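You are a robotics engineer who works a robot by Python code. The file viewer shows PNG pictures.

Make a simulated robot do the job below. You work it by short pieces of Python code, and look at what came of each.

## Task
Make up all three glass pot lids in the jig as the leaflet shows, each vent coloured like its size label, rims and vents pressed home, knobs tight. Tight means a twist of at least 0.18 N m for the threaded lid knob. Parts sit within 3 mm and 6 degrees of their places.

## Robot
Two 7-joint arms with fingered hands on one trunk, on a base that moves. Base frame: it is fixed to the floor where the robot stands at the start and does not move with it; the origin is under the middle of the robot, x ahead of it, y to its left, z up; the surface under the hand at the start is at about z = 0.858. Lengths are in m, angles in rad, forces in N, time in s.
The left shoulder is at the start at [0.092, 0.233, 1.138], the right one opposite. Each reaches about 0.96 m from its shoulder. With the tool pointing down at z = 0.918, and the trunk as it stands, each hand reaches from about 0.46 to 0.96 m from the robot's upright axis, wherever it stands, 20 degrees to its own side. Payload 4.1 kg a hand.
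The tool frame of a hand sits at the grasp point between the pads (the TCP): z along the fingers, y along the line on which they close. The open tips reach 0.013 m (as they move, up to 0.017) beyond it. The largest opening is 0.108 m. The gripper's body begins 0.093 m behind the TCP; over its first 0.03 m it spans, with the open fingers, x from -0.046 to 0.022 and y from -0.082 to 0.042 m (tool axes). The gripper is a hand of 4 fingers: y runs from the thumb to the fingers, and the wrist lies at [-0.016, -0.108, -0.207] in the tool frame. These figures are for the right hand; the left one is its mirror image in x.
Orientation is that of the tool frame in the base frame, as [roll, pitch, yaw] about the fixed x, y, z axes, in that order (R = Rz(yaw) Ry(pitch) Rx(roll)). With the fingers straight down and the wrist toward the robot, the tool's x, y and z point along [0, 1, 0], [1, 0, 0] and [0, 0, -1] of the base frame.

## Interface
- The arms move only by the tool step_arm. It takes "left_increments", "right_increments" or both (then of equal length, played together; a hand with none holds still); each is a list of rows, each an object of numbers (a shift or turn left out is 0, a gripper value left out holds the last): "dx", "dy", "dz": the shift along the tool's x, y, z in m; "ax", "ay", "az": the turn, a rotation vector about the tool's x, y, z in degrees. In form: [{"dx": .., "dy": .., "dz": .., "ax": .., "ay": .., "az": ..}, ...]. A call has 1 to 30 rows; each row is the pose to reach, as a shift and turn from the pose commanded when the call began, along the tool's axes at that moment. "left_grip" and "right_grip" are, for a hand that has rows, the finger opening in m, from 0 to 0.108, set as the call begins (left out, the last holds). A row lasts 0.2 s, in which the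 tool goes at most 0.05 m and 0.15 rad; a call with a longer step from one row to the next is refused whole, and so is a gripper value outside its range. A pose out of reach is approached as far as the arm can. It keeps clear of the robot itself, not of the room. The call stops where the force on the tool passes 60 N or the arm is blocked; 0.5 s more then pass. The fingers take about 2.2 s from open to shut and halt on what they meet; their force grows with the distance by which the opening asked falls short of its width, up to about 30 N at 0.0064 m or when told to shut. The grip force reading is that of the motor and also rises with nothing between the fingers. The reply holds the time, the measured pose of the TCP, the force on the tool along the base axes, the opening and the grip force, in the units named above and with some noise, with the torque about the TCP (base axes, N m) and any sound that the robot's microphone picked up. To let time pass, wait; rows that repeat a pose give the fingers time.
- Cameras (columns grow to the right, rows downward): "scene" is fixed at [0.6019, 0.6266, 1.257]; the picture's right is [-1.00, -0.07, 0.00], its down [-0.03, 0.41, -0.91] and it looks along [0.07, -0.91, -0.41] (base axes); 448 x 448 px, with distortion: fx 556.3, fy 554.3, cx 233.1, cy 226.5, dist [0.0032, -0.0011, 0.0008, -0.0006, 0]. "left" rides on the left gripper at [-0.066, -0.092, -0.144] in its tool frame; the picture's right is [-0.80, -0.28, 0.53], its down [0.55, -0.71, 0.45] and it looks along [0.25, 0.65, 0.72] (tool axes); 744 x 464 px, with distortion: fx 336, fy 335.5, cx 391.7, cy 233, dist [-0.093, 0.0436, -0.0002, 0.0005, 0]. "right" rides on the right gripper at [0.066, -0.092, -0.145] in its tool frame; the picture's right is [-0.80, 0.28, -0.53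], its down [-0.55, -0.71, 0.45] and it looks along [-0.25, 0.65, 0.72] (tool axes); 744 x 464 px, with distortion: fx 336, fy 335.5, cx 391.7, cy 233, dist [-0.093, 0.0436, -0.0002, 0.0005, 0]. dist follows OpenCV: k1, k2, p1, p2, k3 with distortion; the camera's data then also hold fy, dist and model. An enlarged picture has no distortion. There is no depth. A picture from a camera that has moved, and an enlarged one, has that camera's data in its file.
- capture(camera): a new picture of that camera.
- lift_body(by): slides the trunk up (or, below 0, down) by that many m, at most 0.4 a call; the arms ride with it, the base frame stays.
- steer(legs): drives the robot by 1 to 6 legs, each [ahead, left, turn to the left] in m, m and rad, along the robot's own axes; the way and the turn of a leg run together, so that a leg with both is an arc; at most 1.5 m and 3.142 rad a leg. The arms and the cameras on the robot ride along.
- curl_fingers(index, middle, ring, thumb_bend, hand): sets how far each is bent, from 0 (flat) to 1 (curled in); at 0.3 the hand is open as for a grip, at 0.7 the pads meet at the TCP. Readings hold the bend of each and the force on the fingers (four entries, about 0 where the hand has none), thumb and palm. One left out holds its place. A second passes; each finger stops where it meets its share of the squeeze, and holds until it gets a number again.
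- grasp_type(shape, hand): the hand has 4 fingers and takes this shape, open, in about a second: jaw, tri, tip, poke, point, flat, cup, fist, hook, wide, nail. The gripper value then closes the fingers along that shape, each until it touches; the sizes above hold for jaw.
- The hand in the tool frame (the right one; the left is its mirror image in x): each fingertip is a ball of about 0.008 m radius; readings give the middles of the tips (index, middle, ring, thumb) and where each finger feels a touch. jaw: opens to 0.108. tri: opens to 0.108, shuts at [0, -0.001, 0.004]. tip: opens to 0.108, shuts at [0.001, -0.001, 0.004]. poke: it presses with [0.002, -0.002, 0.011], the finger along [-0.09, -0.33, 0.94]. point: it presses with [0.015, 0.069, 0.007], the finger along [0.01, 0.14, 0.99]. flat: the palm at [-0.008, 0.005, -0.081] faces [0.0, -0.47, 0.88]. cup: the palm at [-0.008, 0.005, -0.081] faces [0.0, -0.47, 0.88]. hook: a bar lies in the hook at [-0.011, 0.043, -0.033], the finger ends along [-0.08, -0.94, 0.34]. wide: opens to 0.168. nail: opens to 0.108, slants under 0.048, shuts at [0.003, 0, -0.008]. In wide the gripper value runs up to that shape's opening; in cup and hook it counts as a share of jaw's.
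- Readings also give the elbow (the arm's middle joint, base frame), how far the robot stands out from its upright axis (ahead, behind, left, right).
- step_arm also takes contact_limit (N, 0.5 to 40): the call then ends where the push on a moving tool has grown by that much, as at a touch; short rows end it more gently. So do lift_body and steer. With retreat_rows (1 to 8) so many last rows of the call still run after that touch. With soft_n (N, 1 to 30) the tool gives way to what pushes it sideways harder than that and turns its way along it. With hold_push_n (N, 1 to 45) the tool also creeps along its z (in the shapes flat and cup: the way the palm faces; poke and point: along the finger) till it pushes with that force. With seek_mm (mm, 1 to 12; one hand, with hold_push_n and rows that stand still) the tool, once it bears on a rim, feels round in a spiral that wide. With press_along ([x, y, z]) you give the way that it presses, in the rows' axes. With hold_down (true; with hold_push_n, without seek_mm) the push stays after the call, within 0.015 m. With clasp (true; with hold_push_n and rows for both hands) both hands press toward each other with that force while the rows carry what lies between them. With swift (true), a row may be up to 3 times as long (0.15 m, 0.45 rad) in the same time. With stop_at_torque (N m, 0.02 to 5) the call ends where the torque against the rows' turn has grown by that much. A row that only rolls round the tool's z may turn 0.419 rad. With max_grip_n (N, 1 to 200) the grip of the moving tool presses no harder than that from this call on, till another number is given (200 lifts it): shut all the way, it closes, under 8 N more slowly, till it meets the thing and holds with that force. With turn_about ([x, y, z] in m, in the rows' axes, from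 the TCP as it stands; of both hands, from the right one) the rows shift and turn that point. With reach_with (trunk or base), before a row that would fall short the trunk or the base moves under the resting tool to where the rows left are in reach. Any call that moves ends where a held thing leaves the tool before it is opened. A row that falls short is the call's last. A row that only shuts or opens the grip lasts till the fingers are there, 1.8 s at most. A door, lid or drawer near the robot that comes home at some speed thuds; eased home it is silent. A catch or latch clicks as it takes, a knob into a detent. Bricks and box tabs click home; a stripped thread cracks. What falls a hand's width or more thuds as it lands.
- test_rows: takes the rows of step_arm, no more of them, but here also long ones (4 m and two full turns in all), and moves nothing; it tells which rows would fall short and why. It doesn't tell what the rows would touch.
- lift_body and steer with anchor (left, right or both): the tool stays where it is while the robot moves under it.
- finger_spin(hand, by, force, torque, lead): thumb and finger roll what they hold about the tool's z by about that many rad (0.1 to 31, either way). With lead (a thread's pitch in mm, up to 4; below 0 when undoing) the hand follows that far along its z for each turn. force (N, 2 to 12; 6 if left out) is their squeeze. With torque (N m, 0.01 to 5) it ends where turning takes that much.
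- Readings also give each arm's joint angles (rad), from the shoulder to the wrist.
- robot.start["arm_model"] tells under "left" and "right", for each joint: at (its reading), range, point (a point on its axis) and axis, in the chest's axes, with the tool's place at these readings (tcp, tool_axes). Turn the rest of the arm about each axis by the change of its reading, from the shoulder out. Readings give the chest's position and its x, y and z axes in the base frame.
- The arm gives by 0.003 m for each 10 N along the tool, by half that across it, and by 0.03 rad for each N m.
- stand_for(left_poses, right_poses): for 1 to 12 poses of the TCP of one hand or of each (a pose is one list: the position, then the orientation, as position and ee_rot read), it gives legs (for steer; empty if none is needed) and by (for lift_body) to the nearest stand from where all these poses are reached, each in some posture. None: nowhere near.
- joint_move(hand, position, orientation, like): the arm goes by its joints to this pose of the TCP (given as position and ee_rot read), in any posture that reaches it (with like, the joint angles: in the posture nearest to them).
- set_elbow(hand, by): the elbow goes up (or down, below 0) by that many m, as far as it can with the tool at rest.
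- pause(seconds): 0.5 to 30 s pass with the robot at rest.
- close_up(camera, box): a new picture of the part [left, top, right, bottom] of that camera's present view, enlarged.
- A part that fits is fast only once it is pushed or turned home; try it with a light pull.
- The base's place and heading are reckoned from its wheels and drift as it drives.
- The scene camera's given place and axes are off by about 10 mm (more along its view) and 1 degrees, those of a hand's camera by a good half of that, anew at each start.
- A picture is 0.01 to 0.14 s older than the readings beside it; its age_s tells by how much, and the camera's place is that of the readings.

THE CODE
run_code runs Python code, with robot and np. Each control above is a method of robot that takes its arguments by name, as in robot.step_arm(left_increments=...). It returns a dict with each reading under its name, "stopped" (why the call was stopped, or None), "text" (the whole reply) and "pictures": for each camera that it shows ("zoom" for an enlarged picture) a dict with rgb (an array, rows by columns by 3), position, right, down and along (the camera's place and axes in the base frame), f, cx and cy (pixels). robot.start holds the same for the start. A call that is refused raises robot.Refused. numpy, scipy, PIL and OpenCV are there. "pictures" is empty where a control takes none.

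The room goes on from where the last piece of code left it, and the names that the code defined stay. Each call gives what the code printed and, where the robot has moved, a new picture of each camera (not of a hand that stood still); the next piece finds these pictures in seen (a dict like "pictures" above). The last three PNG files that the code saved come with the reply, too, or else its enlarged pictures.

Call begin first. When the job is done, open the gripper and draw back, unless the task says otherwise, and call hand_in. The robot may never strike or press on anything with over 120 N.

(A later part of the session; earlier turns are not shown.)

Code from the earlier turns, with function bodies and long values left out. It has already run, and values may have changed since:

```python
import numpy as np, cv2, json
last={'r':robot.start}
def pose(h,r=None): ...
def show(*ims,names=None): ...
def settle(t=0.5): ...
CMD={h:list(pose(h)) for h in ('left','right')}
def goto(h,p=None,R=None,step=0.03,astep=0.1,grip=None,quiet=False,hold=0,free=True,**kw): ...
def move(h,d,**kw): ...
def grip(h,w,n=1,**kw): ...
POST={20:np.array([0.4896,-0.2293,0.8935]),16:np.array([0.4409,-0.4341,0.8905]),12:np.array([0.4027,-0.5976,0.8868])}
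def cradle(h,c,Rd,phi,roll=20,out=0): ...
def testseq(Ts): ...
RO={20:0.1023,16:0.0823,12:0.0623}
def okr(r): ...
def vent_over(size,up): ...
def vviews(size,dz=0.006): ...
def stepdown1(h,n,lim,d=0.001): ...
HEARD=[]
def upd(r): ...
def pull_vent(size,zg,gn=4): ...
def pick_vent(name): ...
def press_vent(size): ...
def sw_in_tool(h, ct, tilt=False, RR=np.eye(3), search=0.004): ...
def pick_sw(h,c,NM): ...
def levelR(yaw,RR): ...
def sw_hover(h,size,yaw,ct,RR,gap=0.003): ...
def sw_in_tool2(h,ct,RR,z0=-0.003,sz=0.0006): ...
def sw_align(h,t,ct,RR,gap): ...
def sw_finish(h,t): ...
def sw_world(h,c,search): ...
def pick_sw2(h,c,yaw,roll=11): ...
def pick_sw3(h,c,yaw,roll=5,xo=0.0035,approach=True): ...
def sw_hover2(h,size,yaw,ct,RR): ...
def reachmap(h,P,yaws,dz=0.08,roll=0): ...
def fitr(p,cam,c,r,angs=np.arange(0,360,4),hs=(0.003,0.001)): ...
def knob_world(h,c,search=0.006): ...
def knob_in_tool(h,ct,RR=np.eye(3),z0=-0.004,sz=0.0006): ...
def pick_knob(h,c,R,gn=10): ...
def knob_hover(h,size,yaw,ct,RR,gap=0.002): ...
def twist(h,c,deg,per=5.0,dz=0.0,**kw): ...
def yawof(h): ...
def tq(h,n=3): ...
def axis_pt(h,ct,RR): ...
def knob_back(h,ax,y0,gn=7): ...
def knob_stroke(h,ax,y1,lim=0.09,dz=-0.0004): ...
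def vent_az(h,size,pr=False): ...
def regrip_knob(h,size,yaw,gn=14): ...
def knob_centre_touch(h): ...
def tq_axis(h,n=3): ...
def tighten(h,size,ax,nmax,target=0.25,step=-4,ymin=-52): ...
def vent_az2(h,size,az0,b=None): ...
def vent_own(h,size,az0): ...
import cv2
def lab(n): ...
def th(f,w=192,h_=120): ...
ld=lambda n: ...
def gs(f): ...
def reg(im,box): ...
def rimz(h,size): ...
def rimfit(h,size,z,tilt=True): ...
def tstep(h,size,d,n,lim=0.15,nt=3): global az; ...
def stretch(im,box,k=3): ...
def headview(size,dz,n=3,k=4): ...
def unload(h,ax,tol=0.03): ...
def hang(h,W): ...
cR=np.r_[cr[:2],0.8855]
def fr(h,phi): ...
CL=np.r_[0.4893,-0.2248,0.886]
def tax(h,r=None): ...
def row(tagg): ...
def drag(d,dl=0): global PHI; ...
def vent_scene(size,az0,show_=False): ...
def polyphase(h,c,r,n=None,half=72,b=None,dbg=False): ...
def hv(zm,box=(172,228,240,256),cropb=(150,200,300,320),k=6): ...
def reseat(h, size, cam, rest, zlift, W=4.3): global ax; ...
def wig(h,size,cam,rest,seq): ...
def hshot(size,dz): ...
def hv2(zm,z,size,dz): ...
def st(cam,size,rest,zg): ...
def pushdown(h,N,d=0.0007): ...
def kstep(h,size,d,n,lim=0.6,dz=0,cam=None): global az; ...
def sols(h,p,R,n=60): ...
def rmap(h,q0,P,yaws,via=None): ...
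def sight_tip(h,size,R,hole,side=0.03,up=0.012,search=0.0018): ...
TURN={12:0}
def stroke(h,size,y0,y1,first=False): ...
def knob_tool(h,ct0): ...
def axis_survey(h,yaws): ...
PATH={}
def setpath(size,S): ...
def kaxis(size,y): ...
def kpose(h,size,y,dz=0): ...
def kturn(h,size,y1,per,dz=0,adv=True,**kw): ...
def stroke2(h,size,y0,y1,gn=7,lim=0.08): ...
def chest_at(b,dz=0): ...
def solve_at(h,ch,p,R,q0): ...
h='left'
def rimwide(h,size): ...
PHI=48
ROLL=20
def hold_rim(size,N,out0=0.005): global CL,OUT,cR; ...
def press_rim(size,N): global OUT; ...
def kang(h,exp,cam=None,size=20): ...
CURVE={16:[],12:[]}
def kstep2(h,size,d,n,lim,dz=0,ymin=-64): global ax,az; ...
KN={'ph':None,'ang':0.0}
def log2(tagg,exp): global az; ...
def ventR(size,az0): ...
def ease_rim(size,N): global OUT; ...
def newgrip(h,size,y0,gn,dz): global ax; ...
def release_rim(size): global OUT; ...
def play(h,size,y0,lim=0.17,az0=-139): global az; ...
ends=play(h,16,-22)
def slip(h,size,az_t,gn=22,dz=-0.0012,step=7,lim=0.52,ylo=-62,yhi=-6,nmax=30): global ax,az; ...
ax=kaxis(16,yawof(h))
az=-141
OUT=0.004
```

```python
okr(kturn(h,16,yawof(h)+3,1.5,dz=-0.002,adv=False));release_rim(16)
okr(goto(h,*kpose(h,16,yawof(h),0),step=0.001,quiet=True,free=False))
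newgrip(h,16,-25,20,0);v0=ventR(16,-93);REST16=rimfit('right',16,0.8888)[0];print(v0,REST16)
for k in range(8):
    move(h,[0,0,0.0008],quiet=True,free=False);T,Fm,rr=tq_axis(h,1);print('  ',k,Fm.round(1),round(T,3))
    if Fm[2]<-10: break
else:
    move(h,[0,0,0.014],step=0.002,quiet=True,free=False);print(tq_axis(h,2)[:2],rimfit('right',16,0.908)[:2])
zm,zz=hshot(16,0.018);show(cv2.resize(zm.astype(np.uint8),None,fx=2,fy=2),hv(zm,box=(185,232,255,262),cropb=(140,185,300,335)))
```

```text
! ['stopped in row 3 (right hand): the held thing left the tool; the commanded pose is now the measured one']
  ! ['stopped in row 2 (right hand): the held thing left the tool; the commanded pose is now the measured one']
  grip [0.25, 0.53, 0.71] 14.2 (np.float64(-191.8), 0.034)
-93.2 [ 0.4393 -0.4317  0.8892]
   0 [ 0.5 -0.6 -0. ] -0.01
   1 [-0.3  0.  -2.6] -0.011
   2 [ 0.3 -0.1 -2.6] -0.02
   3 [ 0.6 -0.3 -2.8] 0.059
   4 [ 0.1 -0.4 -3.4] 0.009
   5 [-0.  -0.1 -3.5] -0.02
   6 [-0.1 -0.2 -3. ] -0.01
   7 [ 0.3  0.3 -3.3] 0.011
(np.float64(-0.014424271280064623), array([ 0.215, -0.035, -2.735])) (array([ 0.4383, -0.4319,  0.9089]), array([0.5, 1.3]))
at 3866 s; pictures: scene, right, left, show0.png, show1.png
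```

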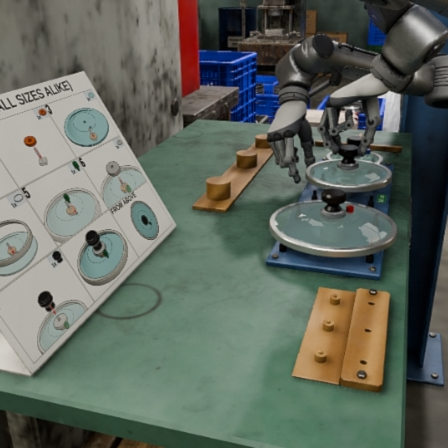

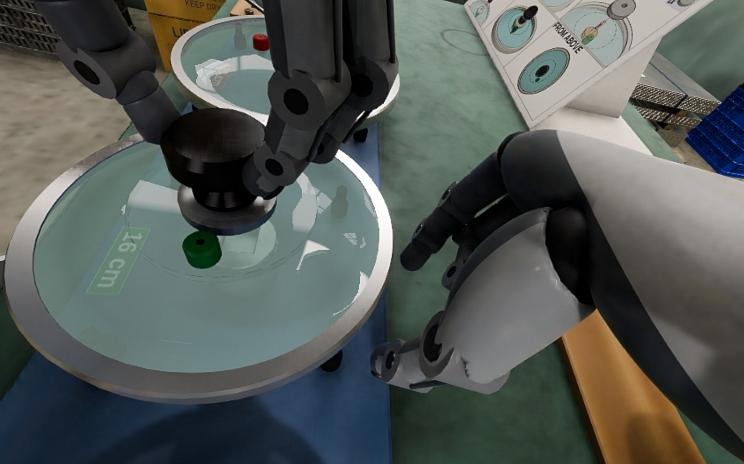

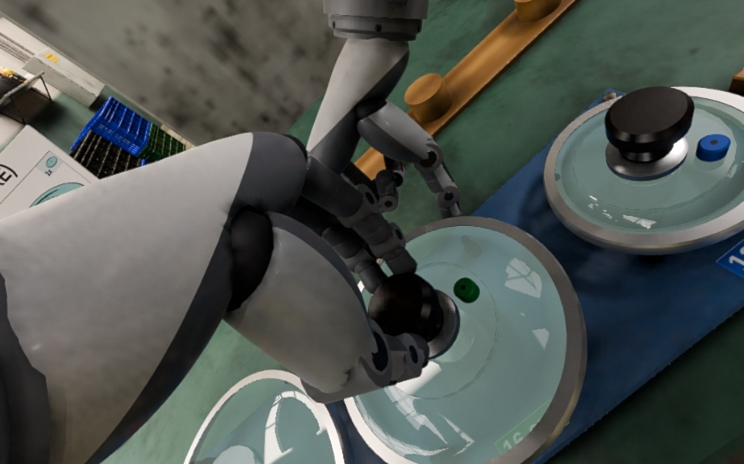

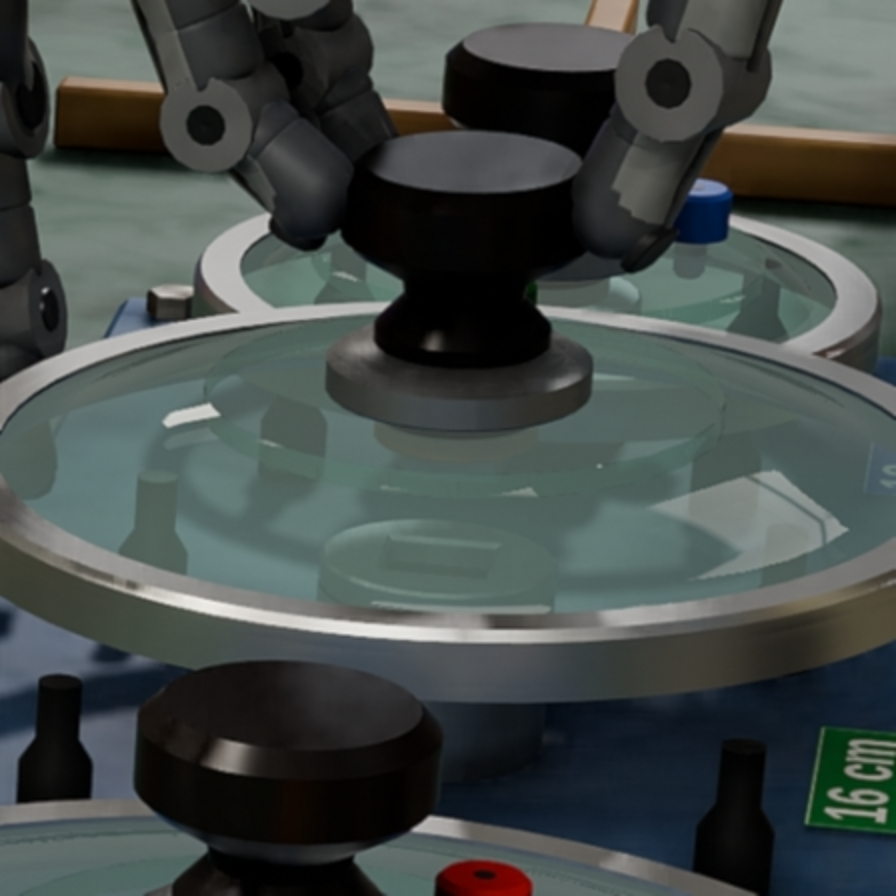

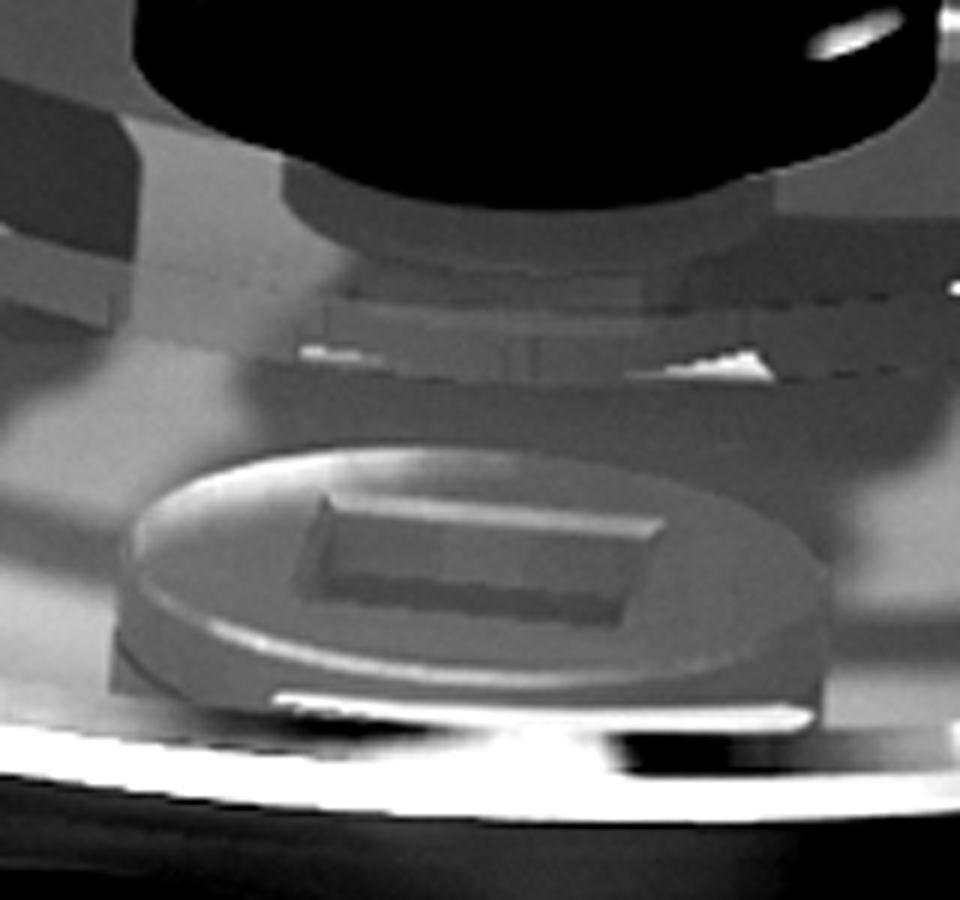

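```python
import inspect
print(CMD['left'],pose('left')[0],PATH,TURN,KN,az,ax)
```

```text
[array([ 0.4407, -0.4323,  0.9528]), array([[ 0.4226,  0.9063,  0.    ],
       [ 0.9063, -0.4226,  0.    ],
       [ 0.    ,  0.    , -1.    ]])] [ 0.4414 -0.4342  0.9553] {12: {'x': array([-0.    ,  0.    ,  0.4051]), 'y': array([ 0.   ,  0.   , -0.597]), 'z': np.float64(0.9327257441664063)}, 16: {'x': array([-0.    , -0.    ,  0.4412]), 'y': array([-0.    ,  0.    , -0.4309]), 'z': np.float64(0.9363617235792102)}} {12: np.float64(1387.5925784711637), 16: np.float64(1477.6620403354234)} {'ph': 10.7, 'ang': np.float64(-191.75000000000006)} -93.2 [ 0.4414 -0.4319  0.9364]
at 3866 s; pictures: none, as the robot has not moved
```

```python
print(REST16)
st('right',16,REST16,0.02)
okr(move('left',[0,0,-0.011],step=0.002,quiet=True,free=False))
st('right',16,REST16,0.009);print(pose('left')[0],ventR(16,az))
st('right',16,REST16,0.009)
```

```text
[ 0.4393 -0.4317  0.8892]
  cmd [ 440.7 -432.3  952.8] F [-0.2  0.1 -2.9] T -0.01 [-1.1  0.1 20.2] [1.3 0.6]
  cmd [ 440.7 -432.3  941.8] F [-0.4 -0.5 -2.9] T -0.002 [-0.6  0.1  8.8] [1.  0.5]
[ 0.4419 -0.434   0.9448] -91.5
  cmd [ 440.7 -432.3  941.8] F [ 0.1 -0.2 -3.2] T -0.01 [-0.7  0.1  8.7] [1.3 0.6]
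at 3871 s; pictures: scene, left, 6441_zoom.png, 6443_zoom.png, 6445_zoom.png
```

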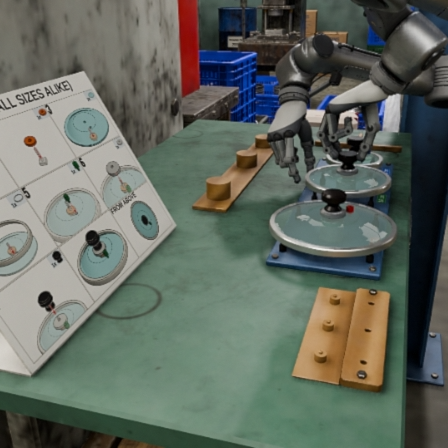

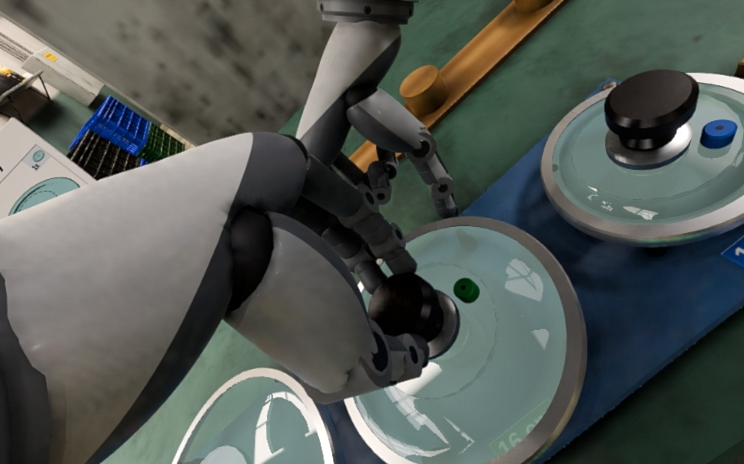

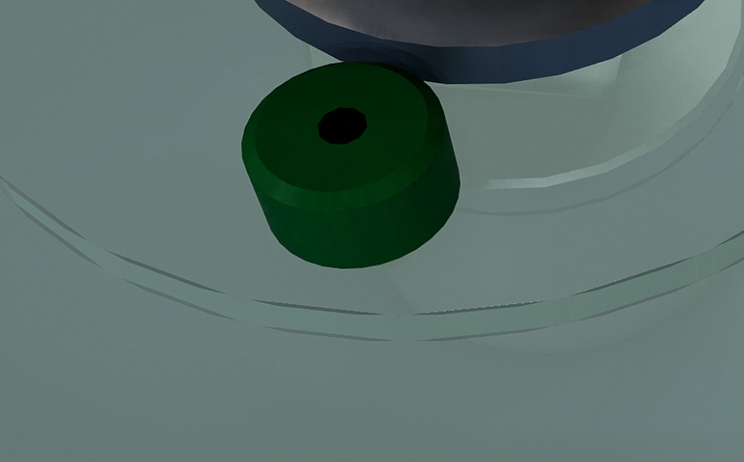

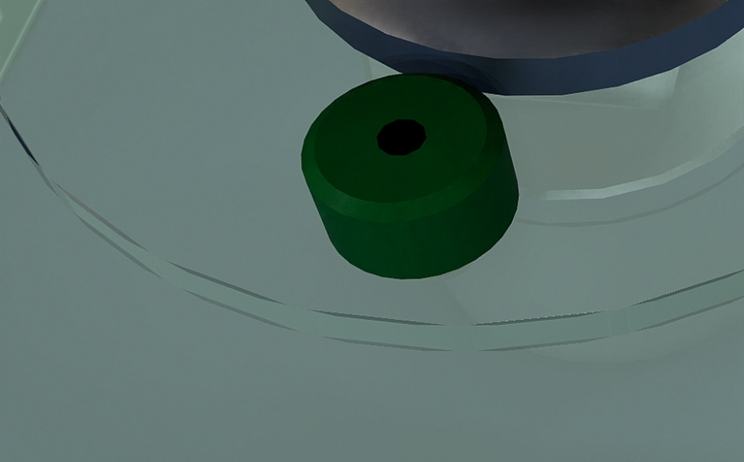

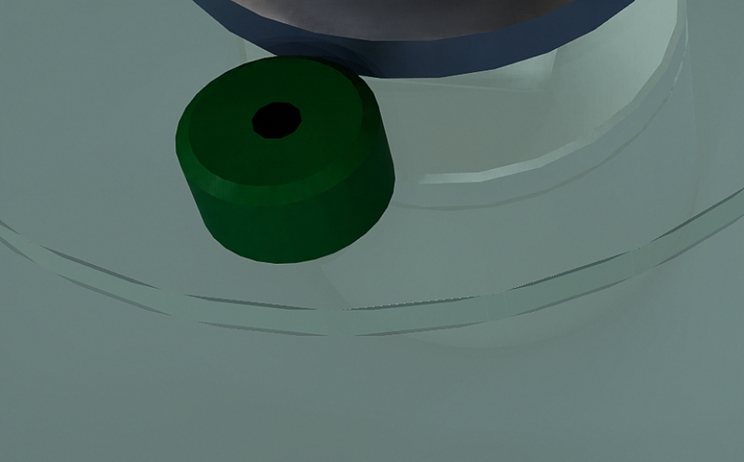

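```python
okr(move('left',[0.0006,-0.0001,-0.003],step=0.001,quiet=True,free=False))
Fm,dz=st('right',16,REST16,0.006)
for k in range(14):
    okr(move('left',[0,0,-0.0007],step=0.001,quiet=True,free=False))
    Fm,dz=st('right',16,REST16,max(dz-0.0007,0))
    if Fm[2]>-0.5: break
```

```text
cmd [ 441.3 -432.4  938.8] F [ 0.3 -0.  -3. ] T 0.021 [0.  0.1 6.4] [1.3 0.5]
  cmd [ 441.3 -432.4  938.1] F [ 0.2 -0.1 -3.1] T -0.03 [-0.9 -0.3  5.6] [1.6 0.6]
  cmd [ 441.3 -432.4  937.4] F [ 0.2  0.1 -2.9] T -0.009 [-0.7  0.   4.8] [1.5 0.5]
  cmd [ 441.3 -432.4  936.7] F [ 0.4 -0.2 -2.4] T 0.02 [-0.2  0.3  4.2] [0.9 0.6]
  cmd [ 441.3 -432.4  936. ] F [ 0.3 -0.2 -2.6] T -0.01 [-0.2  0.2  4.1] [1.  0.7]
  cmd [ 441.3 -432.4  935.3] F [-0.1 -0.3 -3. ] T -0.021 [0.1 0.1 3.3] [1.  0.2]
  cmd [ 441.3 -432.4  934.6] F [ 0.4 -0.2 -3.1] T 0.031 [ 0.  -0.5  2.1] [0.4 0. ]
  cmd [ 441.3 -432.4  933.9] F [-0.6 -0.9 -2.3] T -0.003 [0.3 0.1 1. ] [0.6 0.1]
  cmd [ 441.3 -432.4  933.2] F [-1.  -1.8 -1.9] T -0.017 [0.3 0.2 0.6] [ 0.3 -0. ]
  cmd [ 441.3 -432.4  932.5] F [-0.4 -0.6 -2. ] T -0.032 [ 0.6  0.1 -0.1] [-0.  -0.4]
  cmd [ 441.3 -432.4  931.8] F [-0.4  0.3 -0.8] T 0.03 [ 0.3 -0.1  0. ] [-0.2 -0.4]
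  cmd [ 441.3 -432.4  931.1] F [ 0.1  0.5 -0.5] T -0.008 [ 0.3 -0.1  0. ] [-0.2 -0.3]
at 3892 s; pictures: scene, left
```

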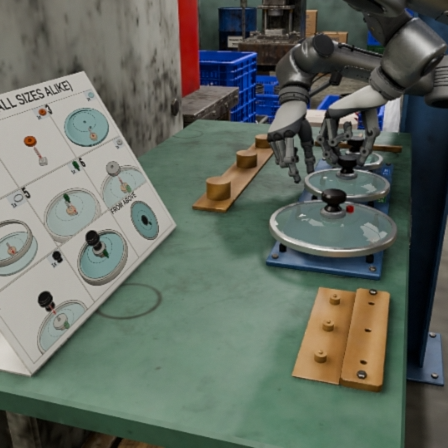

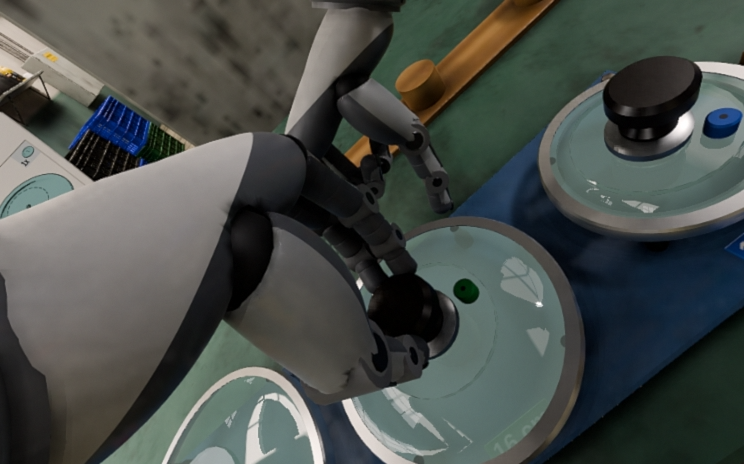

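```python
h='left';print(cR,OUT,PHI,CL)
az=ventR(16,az);print(az,kang(h,0,size=16))
newgrip(h,16,-7,24,-0.002)
press_rim(16,10)
print(kstep2(h,16,-9,6,0.44,dz=-0.002))
```

```text
[ 0.4408 -0.4326  0.885 ] 0.010000000000000002 59 [ 0.4399 -0.4336  0.886 ]
-93.4 (np.float64(-192.2), 0.034)
  grip [-0.23, 2.59, 6.92] 24.4 (np.float64(-192.9), 0.034)
  out -4.4 [  0.3 -13.    0. ] [5.8, 0.0, 0.1, 0.0, 6.5, 0.0] (array([ 0.4377, -0.4316,  0.8888]), array([-0.3, -0.3]))
1487 -16 [0.252 0.213 0.223] TR -0.05 [-1.2  4.3  6.2] knob (np.float64(-199.7), 0.034) vent -94.8 FRn 12.2 gf 24.0
1496 -25 [0.24  0.251 0.251] TR -0.1 [-1.5  4.1  5.4] knob (np.float64(-207.5), 0.027) vent -94.9 FRn 11.9 gf 23.8
1505 -34 [0.27  0.241 0.219] TR -0.15 [0.  3.  5.2] knob (np.float64(-215.5), 0.034) vent -95.1 FRn 11.5 gf 24.5
1514 -43 [0.283 0.249 0.237] TR -0.17 [-1.4  3.6  5.7] knob (np.float64(-223.9), 0.031) vent -95.1 FRn 12.6 gf 24.1
1523 -52 [0.309 0.327 0.308] TR -0.16 [0.6 2.8 5.9] knob (np.float64(-231.2), 0.03) vent -95.3 FRn 11.9 gf 24.2
1532 -61 [0.351 0.351 0.32 ] TR -0.2 [-0.2  2.8  5.3] knob (np.float64(-238.9), 0.03) vent -95.3 FRn 11.8 gf 24.6
False
at 3937 s; pictures: scene, right, left, 6577_zoom.png, 6582_zoom.png, 6584_zoom.png
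```

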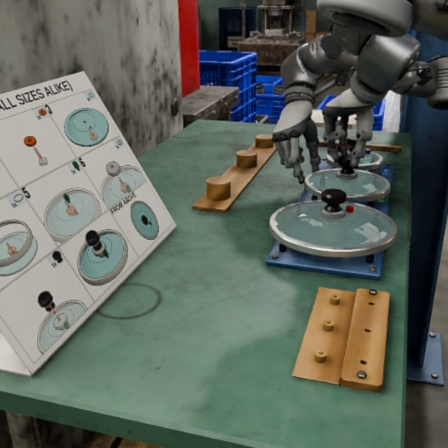

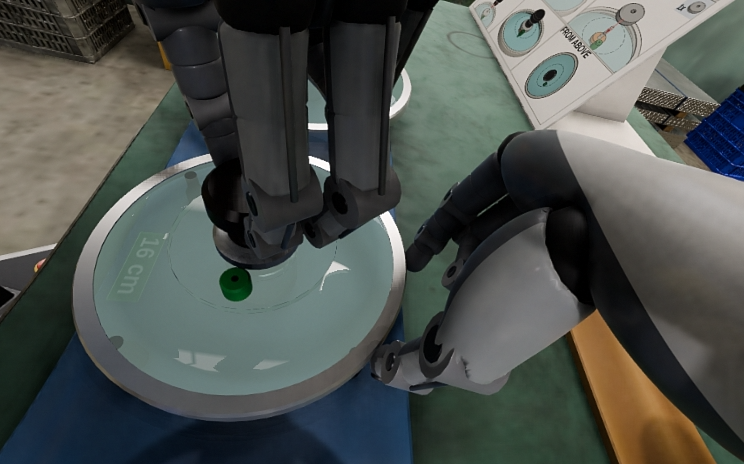

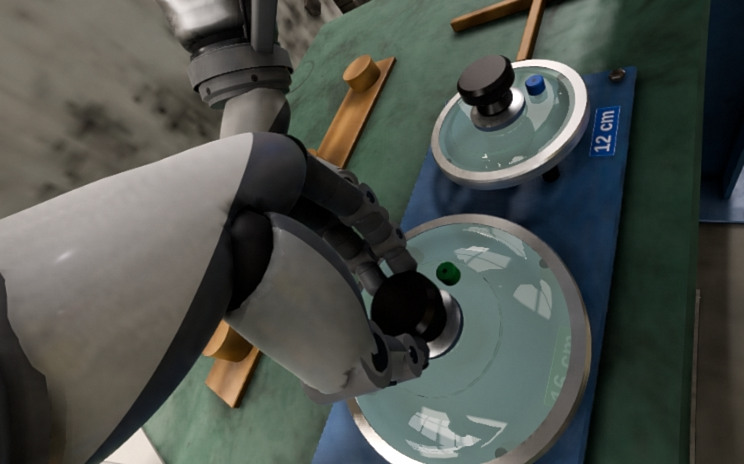

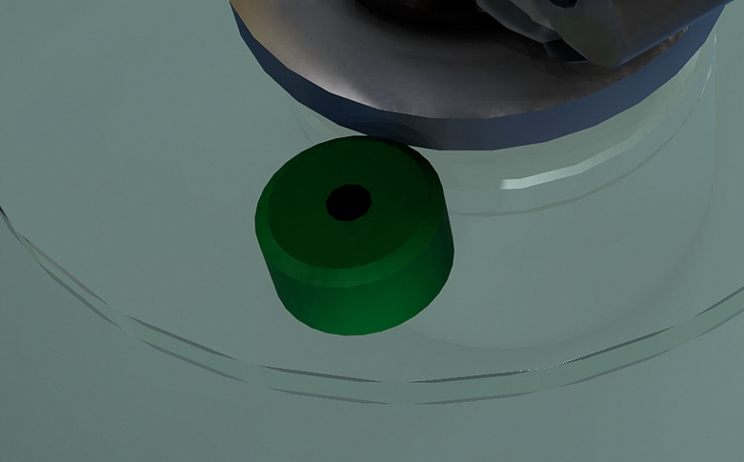

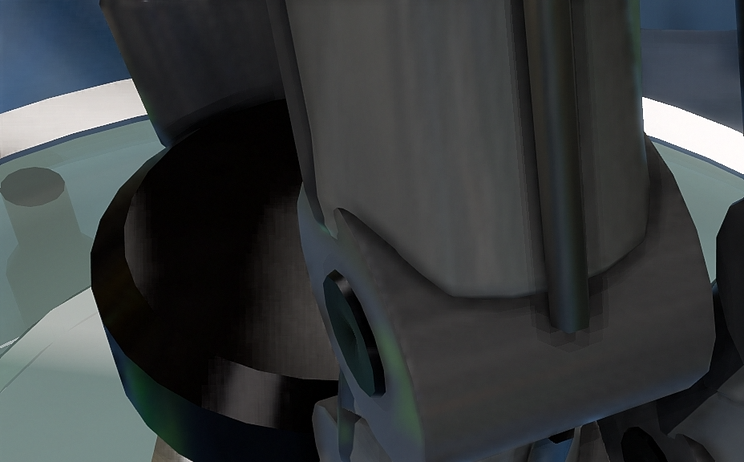

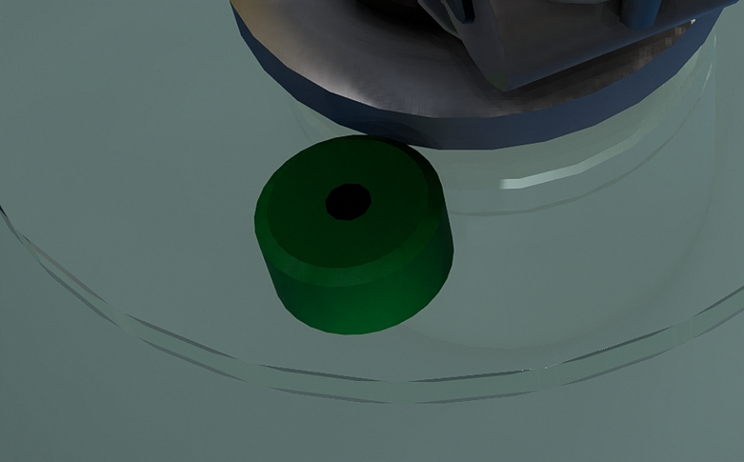

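```python
newgrip(h,16,-7,27,-0.002)
print(kstep2(h,16,-7,5,0.43,dz=-0.002))
```

```text
grip [-1.75, 2.55, 5.02] 27.0 (np.float64(-236.8), 0.029)
1539 -14 [0.339 0.33  0.35 ] TR -0.24 [-1.3  2.7  3.4] knob (np.float64(-239.1), 0.028) vent -95.2 FRn 12.3 gf 27.5
1546 -21 [0.538 0.476 0.476] TR -0.34 [-1.5  0.   3.2] knob (np.float64(-243.2), 0.03) vent -96.1 FRn 11.6 gf 27.0
True
at 3952 s; pictures: scene, left, 6607_zoom.png, 6612_zoom.png, 6614_zoom.png
```

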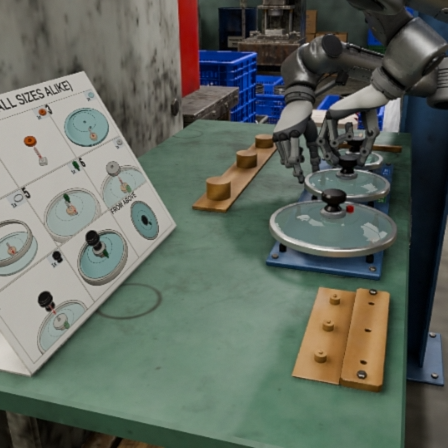

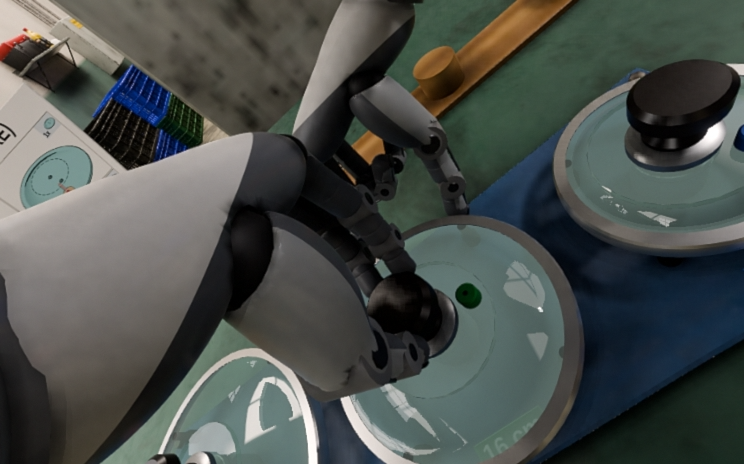

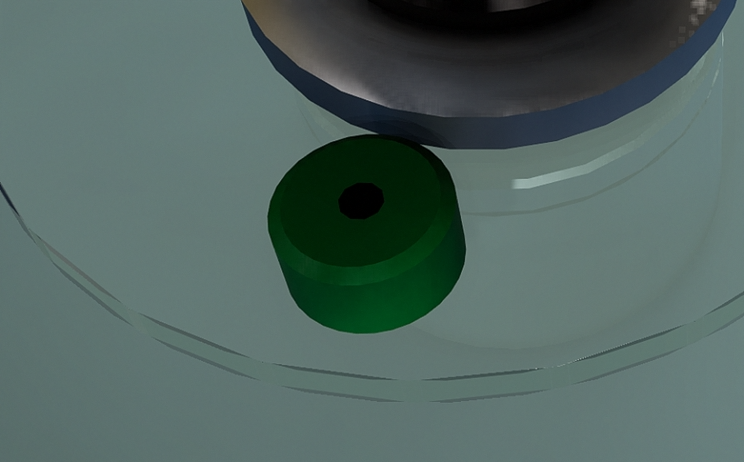

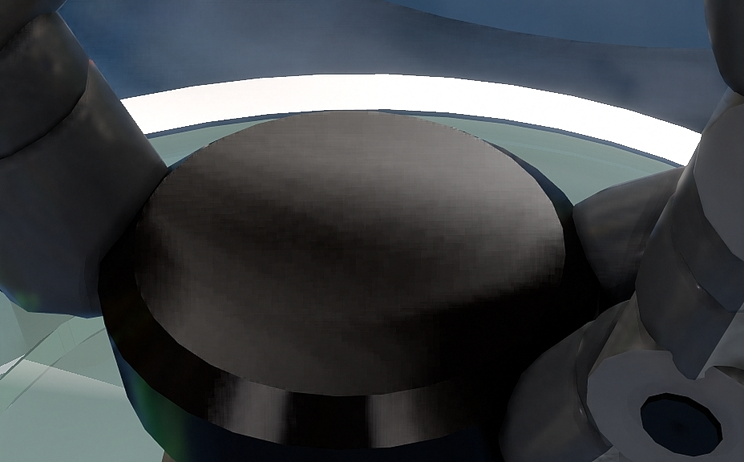

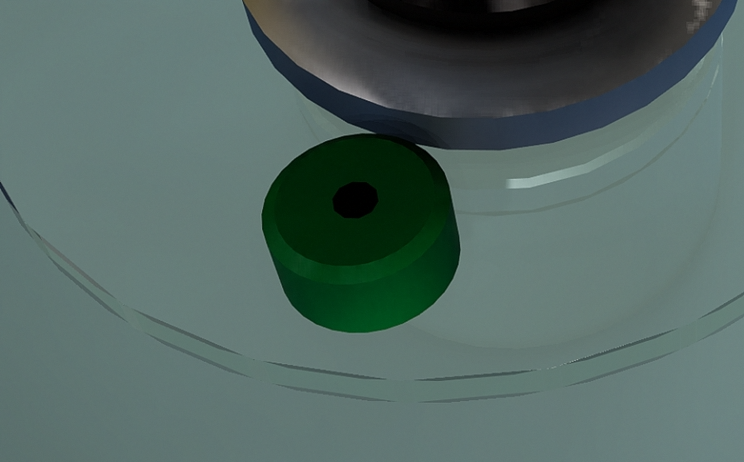

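```python
okr(kturn(h,16,yawof(h)+6,1.5,dz=-0.002,adv=False));print(tq_axis(h,2)[:2])
release_rim(16)
newgrip(h,16,-7,24,0.0008)
az=ventR(16,az);print(az)
print(slip(h,16,-118,gn=24,dz=0.0008,step=6,lim=0.46))
print(rimfit('right',16,0.889)[:2])
```

```text
(np.float64(0.18073268601813994), array([1.005, 2.   , 3.305]))
  ! ['stopped in row 4 (right hand): the held thing left the tool; the commanded pose is now the measured one']
  grip [0.24, -0.11, -0.49] 16.8 (np.float64(-242.0), 0.031)
-94.6
-13 [0.171 0.151] [ 0.7  0.4 -0.4] knob (np.float64(-244.9), 0.032) vent -97.6
-19 [0.408 0.326] [-1.1 -1.6 -0.7] knob (np.float64(-246.0), 0.033) vent -98.2
-25 [0.485 0.477] [-2.7 -0.1 -1.6] knob (np.float64(-248.0), 0.032) vent -97.9
False
(array([ 0.441 , -0.4322,  0.8905]), array([ 0.7, -0.2]))
at 3976 s; pictures: scene, right, left, 6650_zoom.png, 6654_zoom.png, 6656_zoom.png
```

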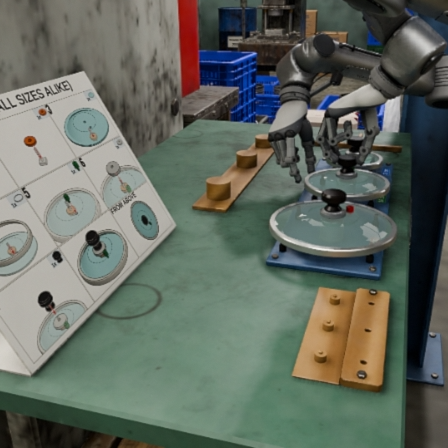

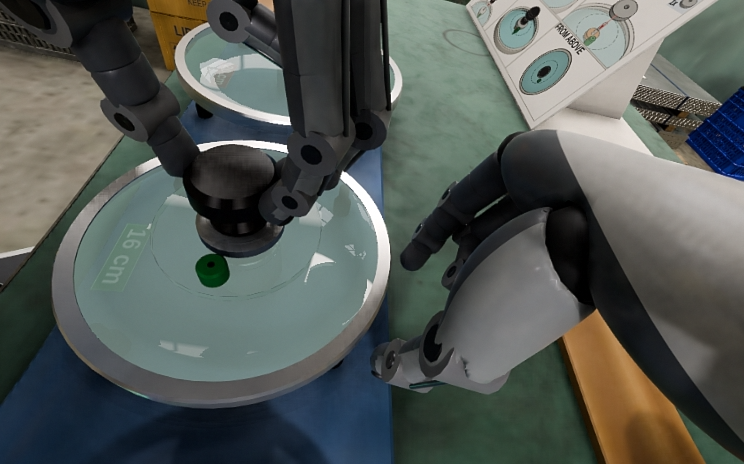

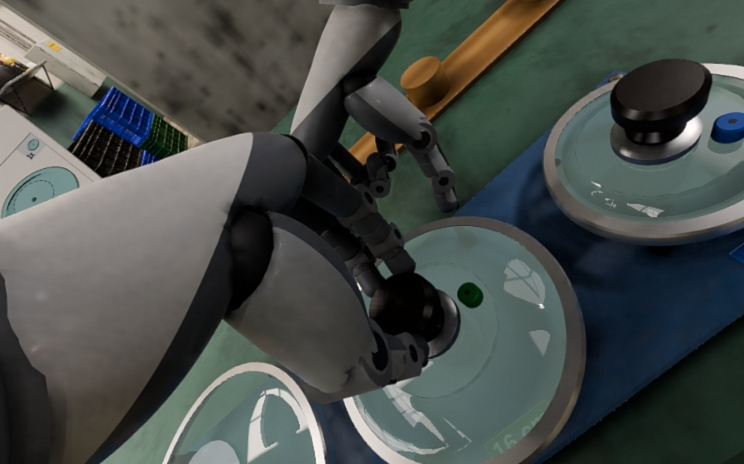

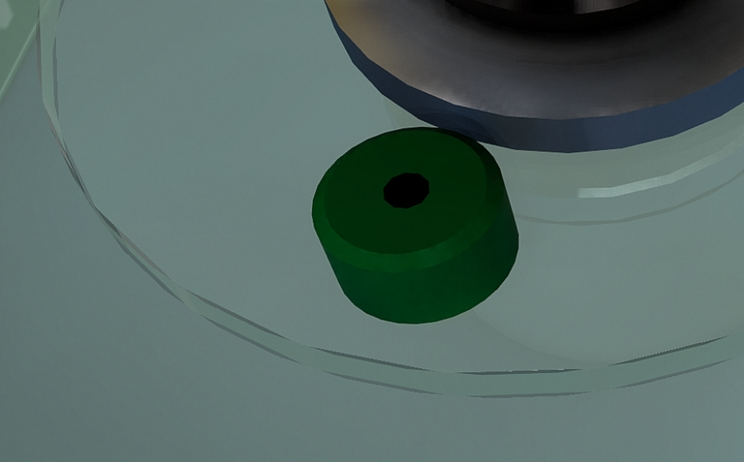

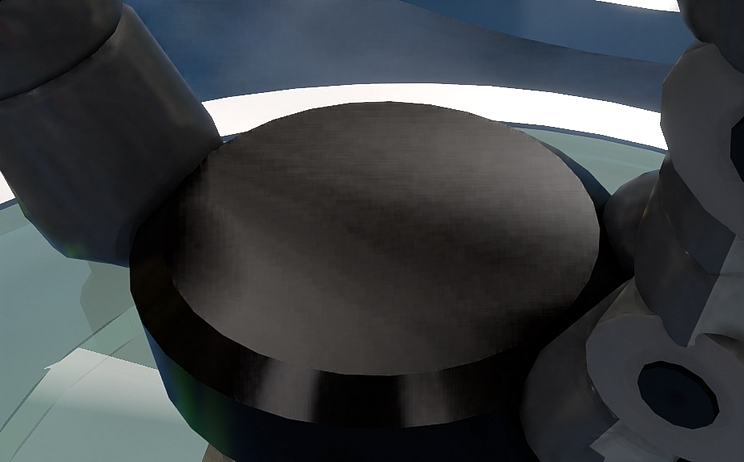

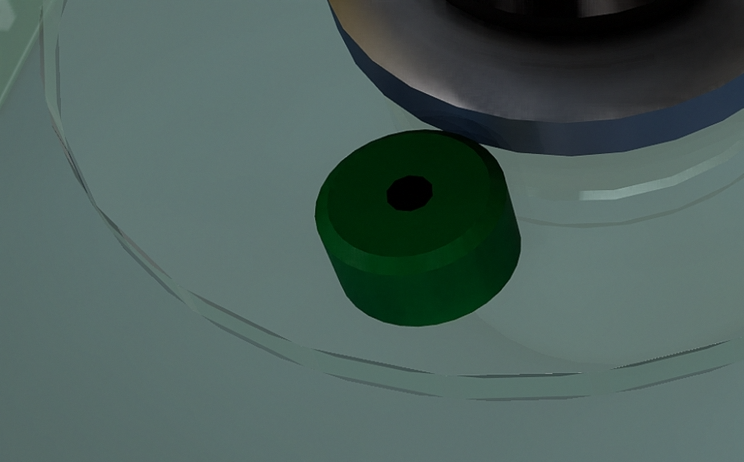

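```python
T,Fm,_=tq_axis(h,3);print(T,Fm,kang(h,0,size=16),ventR(16,az),last['r']['left_gripper_force'])
okr(kturn(h,16,yawof(h)+7,1.5,dz=0.0,adv=False));T,Fm,_=tq_axis(h,2);print(T,Fm,kang(h,1,size=16),ventR(16,az))
for s in CURVE:
    print(s)
    for row in CURVE[s]: print('  ',np.round(np.array(row,float),2))
print(HEARD[-5:])
```

```text
0.4891820920783094 [-3.4367  0.6267 -0.9867] (np.float64(-247.8), 0.029) -97.8 24.5
0.009114215644142807 [ 0.63  -0.175 -0.02 ] (np.float64(-248.8), 0.033) -97.0
16
   [1294.03   -6.9     0.07    0.01    0.04    0.   -138.5 ]
   [1302.03  -15.4     0.03    0.06    0.01   -0.   -138.4 ]
   [1310.03  -23.      0.02    0.04    0.09   -0.   -138.5 ]
   [1318.03  -31.2     0.04    0.06    0.04   -0.03 -138.4 ]
   [1326.03  -39.5     0.08    0.05   -0.     -0.01 -138.6 ]
   [1334.03  -46.3     0.02    0.06    0.08   -0.02 -138.6 ]
   [1342.03  -54.8     0.03    0.06    0.04    0.02 -138.5 ]
   [1350.03  -61.5     0.05    0.05    0.06    0.01 -138.6 ]
   [1358.03  -69.3     0.07    0.07    0.04    0.   -138.5 ]
   [1366.03  -77.4     0.04    0.01    0.06   -0.03 -138.6 ]
   [1374.03  -85.2     0.05    0.01    0.05   -0.03 -138.7 ]
   [1382.03  -93.5     0.04    0.07    0.06   -0.03 -138.6 ]
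   [1390.03 -101.6     0.05    0.03    0.08   -0.02 -138.5 ]
   [1398.03 -109.      0.06    0.05    0.07   -0.02 -138.5 ]
   [1406.03 -114.7     0.05    0.06   -0.01   -0.01 -138.1 ]
   [1414.03 -123.1     0.1     0.06    0.1    -0.06 -138.3 ]
   [1422.03 -131.2     0.1     0.08    0.09   -0.03 -138.5 ]
   [1430.03 -138.7     0.09    0.14    0.13   -0.01 -138.5 ]
   [1438.03 -146.5     0.08    0.1     0.13   -0.03 -138.6 ]
   [1446.03 -154.8     0.1     0.12    0.11   -0.08 -138.8 ]
   [1454.03 -162.8     0.14    0.14    0.15   -0.05 -138.7 ]
   [1462.03 -167.9     0.15    0.06    0.08   -0.03 -139.  ]
   [1470.03 -175.1     0.15    0.19    0.17   -0.1  -139.4 ]
   [1478.03 -182.7     0.21    0.2     0.2    -0.11 -139.3 ]
   [1488.03 -193.6     0.12    0.16    0.15   -0.08 -138.6 ]
   [1495.03 -199.8     0.17    0.22    0.21   -0.19 -138.7 ]
   [1502.03 -206.8     0.26    0.24    0.25   -0.17 -138.8 ]
   [1509.03 -212.7     0.22    0.28    0.24   -0.22 -138.9 ]
   [1516.03 -216.1     0.27    0.25    0.26   -0.14 -138.  ]
   [1523.03 -222.6     0.27    0.22    0.23   -0.15 -138.3 ]
   [1530.03 -228.1     0.37    0.33    0.31   -0.18 -138.6 ]
   [1537.03 -235.6     0.32    0.39    0.33   -0.23 -138.7 ]
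   [1544.03 -242.8     0.37    0.31    0.36   -0.23 -138.8 ]
   [1551.03 -248.9     0.37    0.37    0.39   -0.3  -139.  ]
   [1558.03 -256.      0.44    0.44    0.44   -0.33 -139.  ]
   [1373.66  -87.9     0.12    0.08    0.13   -0.01  -92.6 ]
   [1381.66  -97.1     0.07    0.03    0.04   -0.06  -92.7 ]
   [1389.66 -104.4     0.16    0.11    0.12   -0.02  -92.7 ]
   [1397.66 -112.2     0.15    0.12    0.11   -0.04  -92.8 ]
   [1405.66 -119.8     0.12    0.18    0.1    -0.02  -92.7 ]
   [1413.66 -128.1     0.11    0.16    0.16   -0.04  -92.8 ]
   [1421.66 -137.1     0.13    0.1     0.09   -0.06  -92.8 ]
   [1429.66 -145.5     0.09    0.06    0.08   -0.04  -92.4 ]
   [1437.66 -152.1     0.23    0.22    0.21   -0.09  -92.8 ]
   [1445.66 -160.      0.26    0.26    0.24   -0.13  -93.1 ]
   [1453.66 -167.8     0.28    0.24    0.28   -0.09  -93.1 ]
   [1461.66 -176.8     0.16    0.16    0.11   -0.11  -93.1 ]
   [1469.66 -183.9     0.17    0.22    0.18   -0.15  -93.1 ]
   [1477.66 -192.4     0.21    0.23    0.23   -0.12  -93.2 ]
   [1486.66 -199.7     0.25    0.21    0.22   -0.05  -94.8 ]
   [1495.66 -207.5     0.24    0.25    0.25   -0.1   -94.9 ]
   [1504.66 -215.5     0.27    0.24    0.22   -0.15  -95.1 ]
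   [1513.66 -223.9     0.28    0.25    0.24   -0.17  -95.1 ]
   [1522.66 -231.2     0.31    0.33    0.31   -0.16  -95.3 ]
   [1531.66 -238.9     0.35    0.35    0.32   -0.2   -95.3 ]
   [1538.66 -239.1     0.34    0.33    0.35   -0.24  -95.2 ]
   [1545.66 -243.2     0.54    0.48    0.48   -0.34  -96.1 ]
12
[(1447.7, 'heard: snap'), (1536.7, 'heard: snap')]
at 3980 s; pictures: scene, left, 6673_zoom.png, 6675_zoom.png, 6677_zoom.png
```

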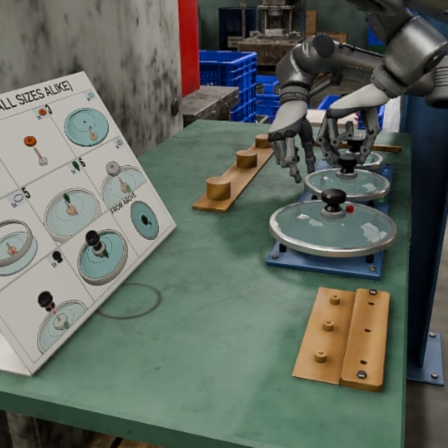

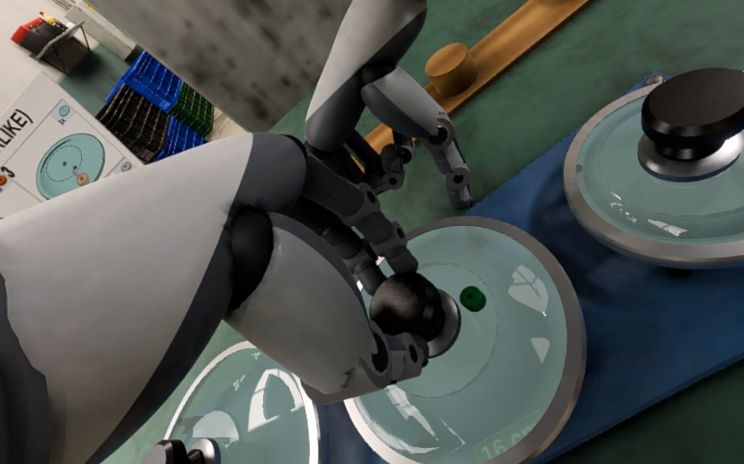

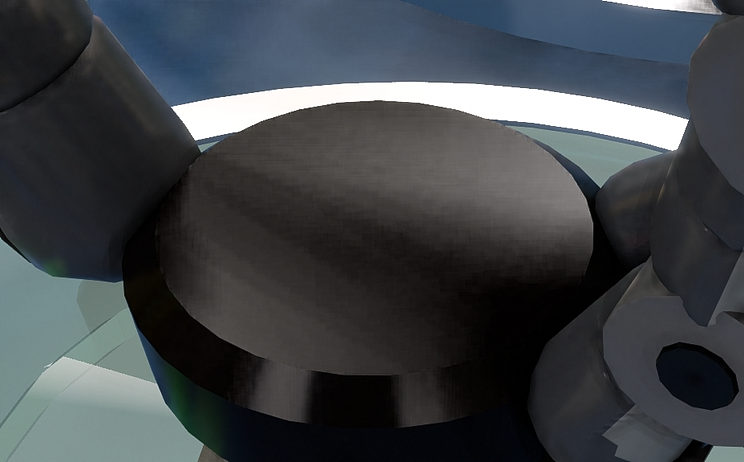

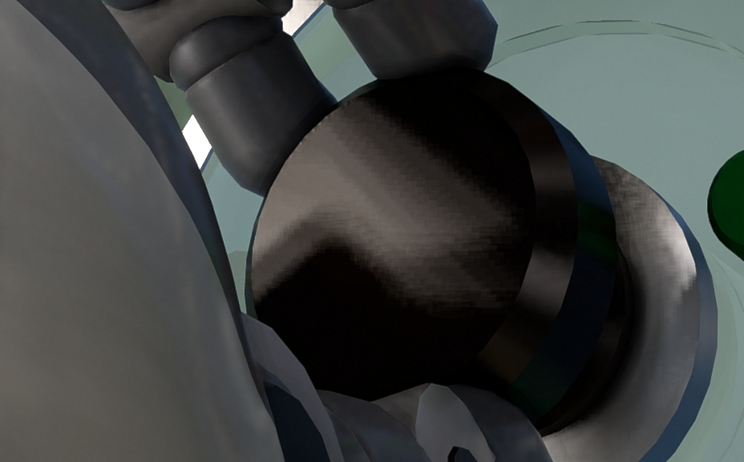

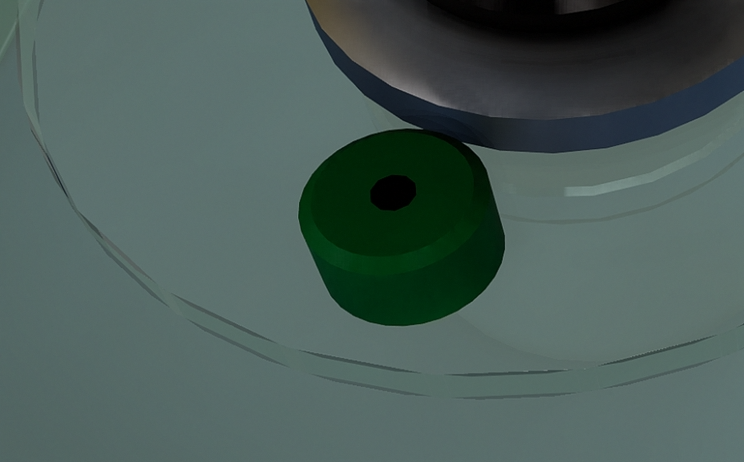

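```python
for ph in (44,50,56,62,68):
    try: print(ph,testseq([('right',)+tuple(cradle('right',cR,RO[16],ph,ROLL,0.0))]))
    except Exception as e: print(ph,'err',e)
print(last['r']['right_fingertips'] if 'right_fingertips' in last['r'] else [k for k in last['r']])
```

```text
44 err unhashable type: 'numpy.ndarray'
50 err unhashable type: 'numpy.ndarray'
56 err unhashable type: 'numpy.ndarray'
62 err unhashable type: 'numpy.ndarray'
68 err unhashable type: 'numpy.ndarray'
[[0.0006, 0.0292, 0.0041], [-0.0101, -0.0036, -0.0516], [-0.0275, -0.0157, -0.0576], [-0.0025, -0.0338, 0.0046]]
at 3980 s; pictures: none, as the robot has not moved
```

```python
print(testseq([{'right':cradle('right',cR,RO[16],ph,ROLL,0.0)} for ph in (68,59,50,42)]))
tips=np.array(last['r']['right_fingertips'])
for ph in (42,48,54,60,68):
    p,R=cradle('right',cR,RO[16],ph,ROLL,0.008);W=p+tips@R.T
    print(ph,'to12',(np.hypot(*(W[[0,3],:2]-POST[12][:2]).T)-RO[12]).round(3),'to20',(np.hypot(*(W[[0,3],:2]-POST[20][:2]).T)-RO[20]).round(3),W[[0,3]].round(3).tolist())
print(yawof('left'),last['r']['left_gripper_force'])
```

```text
(4, 'every row is in reach')
42 to12 [0.108 0.045] to20 [0.15  0.191] [[0.521, -0.479, 0.885], [0.475, -0.521, 0.884]]
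48 to12 [0.117 0.054] to20 [0.142 0.186] [[0.526, -0.47, 0.885], [0.484, -0.517, 0.884]]
54 to12 [0.126 0.064] to20 [0.134 0.182] [[0.529, -0.461, 0.885], [0.493, -0.512, 0.884]]
60 to12 [0.135 0.073] to20 [0.125 0.176] [[0.532, -0.451, 0.885], [0.501, -0.506, 0.884]]
68 to12 [0.145 0.087] to20 [0.113 0.167] [[0.534, -0.439, 0.885], [0.51, -0.497, 0.884]]
-18.0 24.2
at 3980 s; pictures: scene
```

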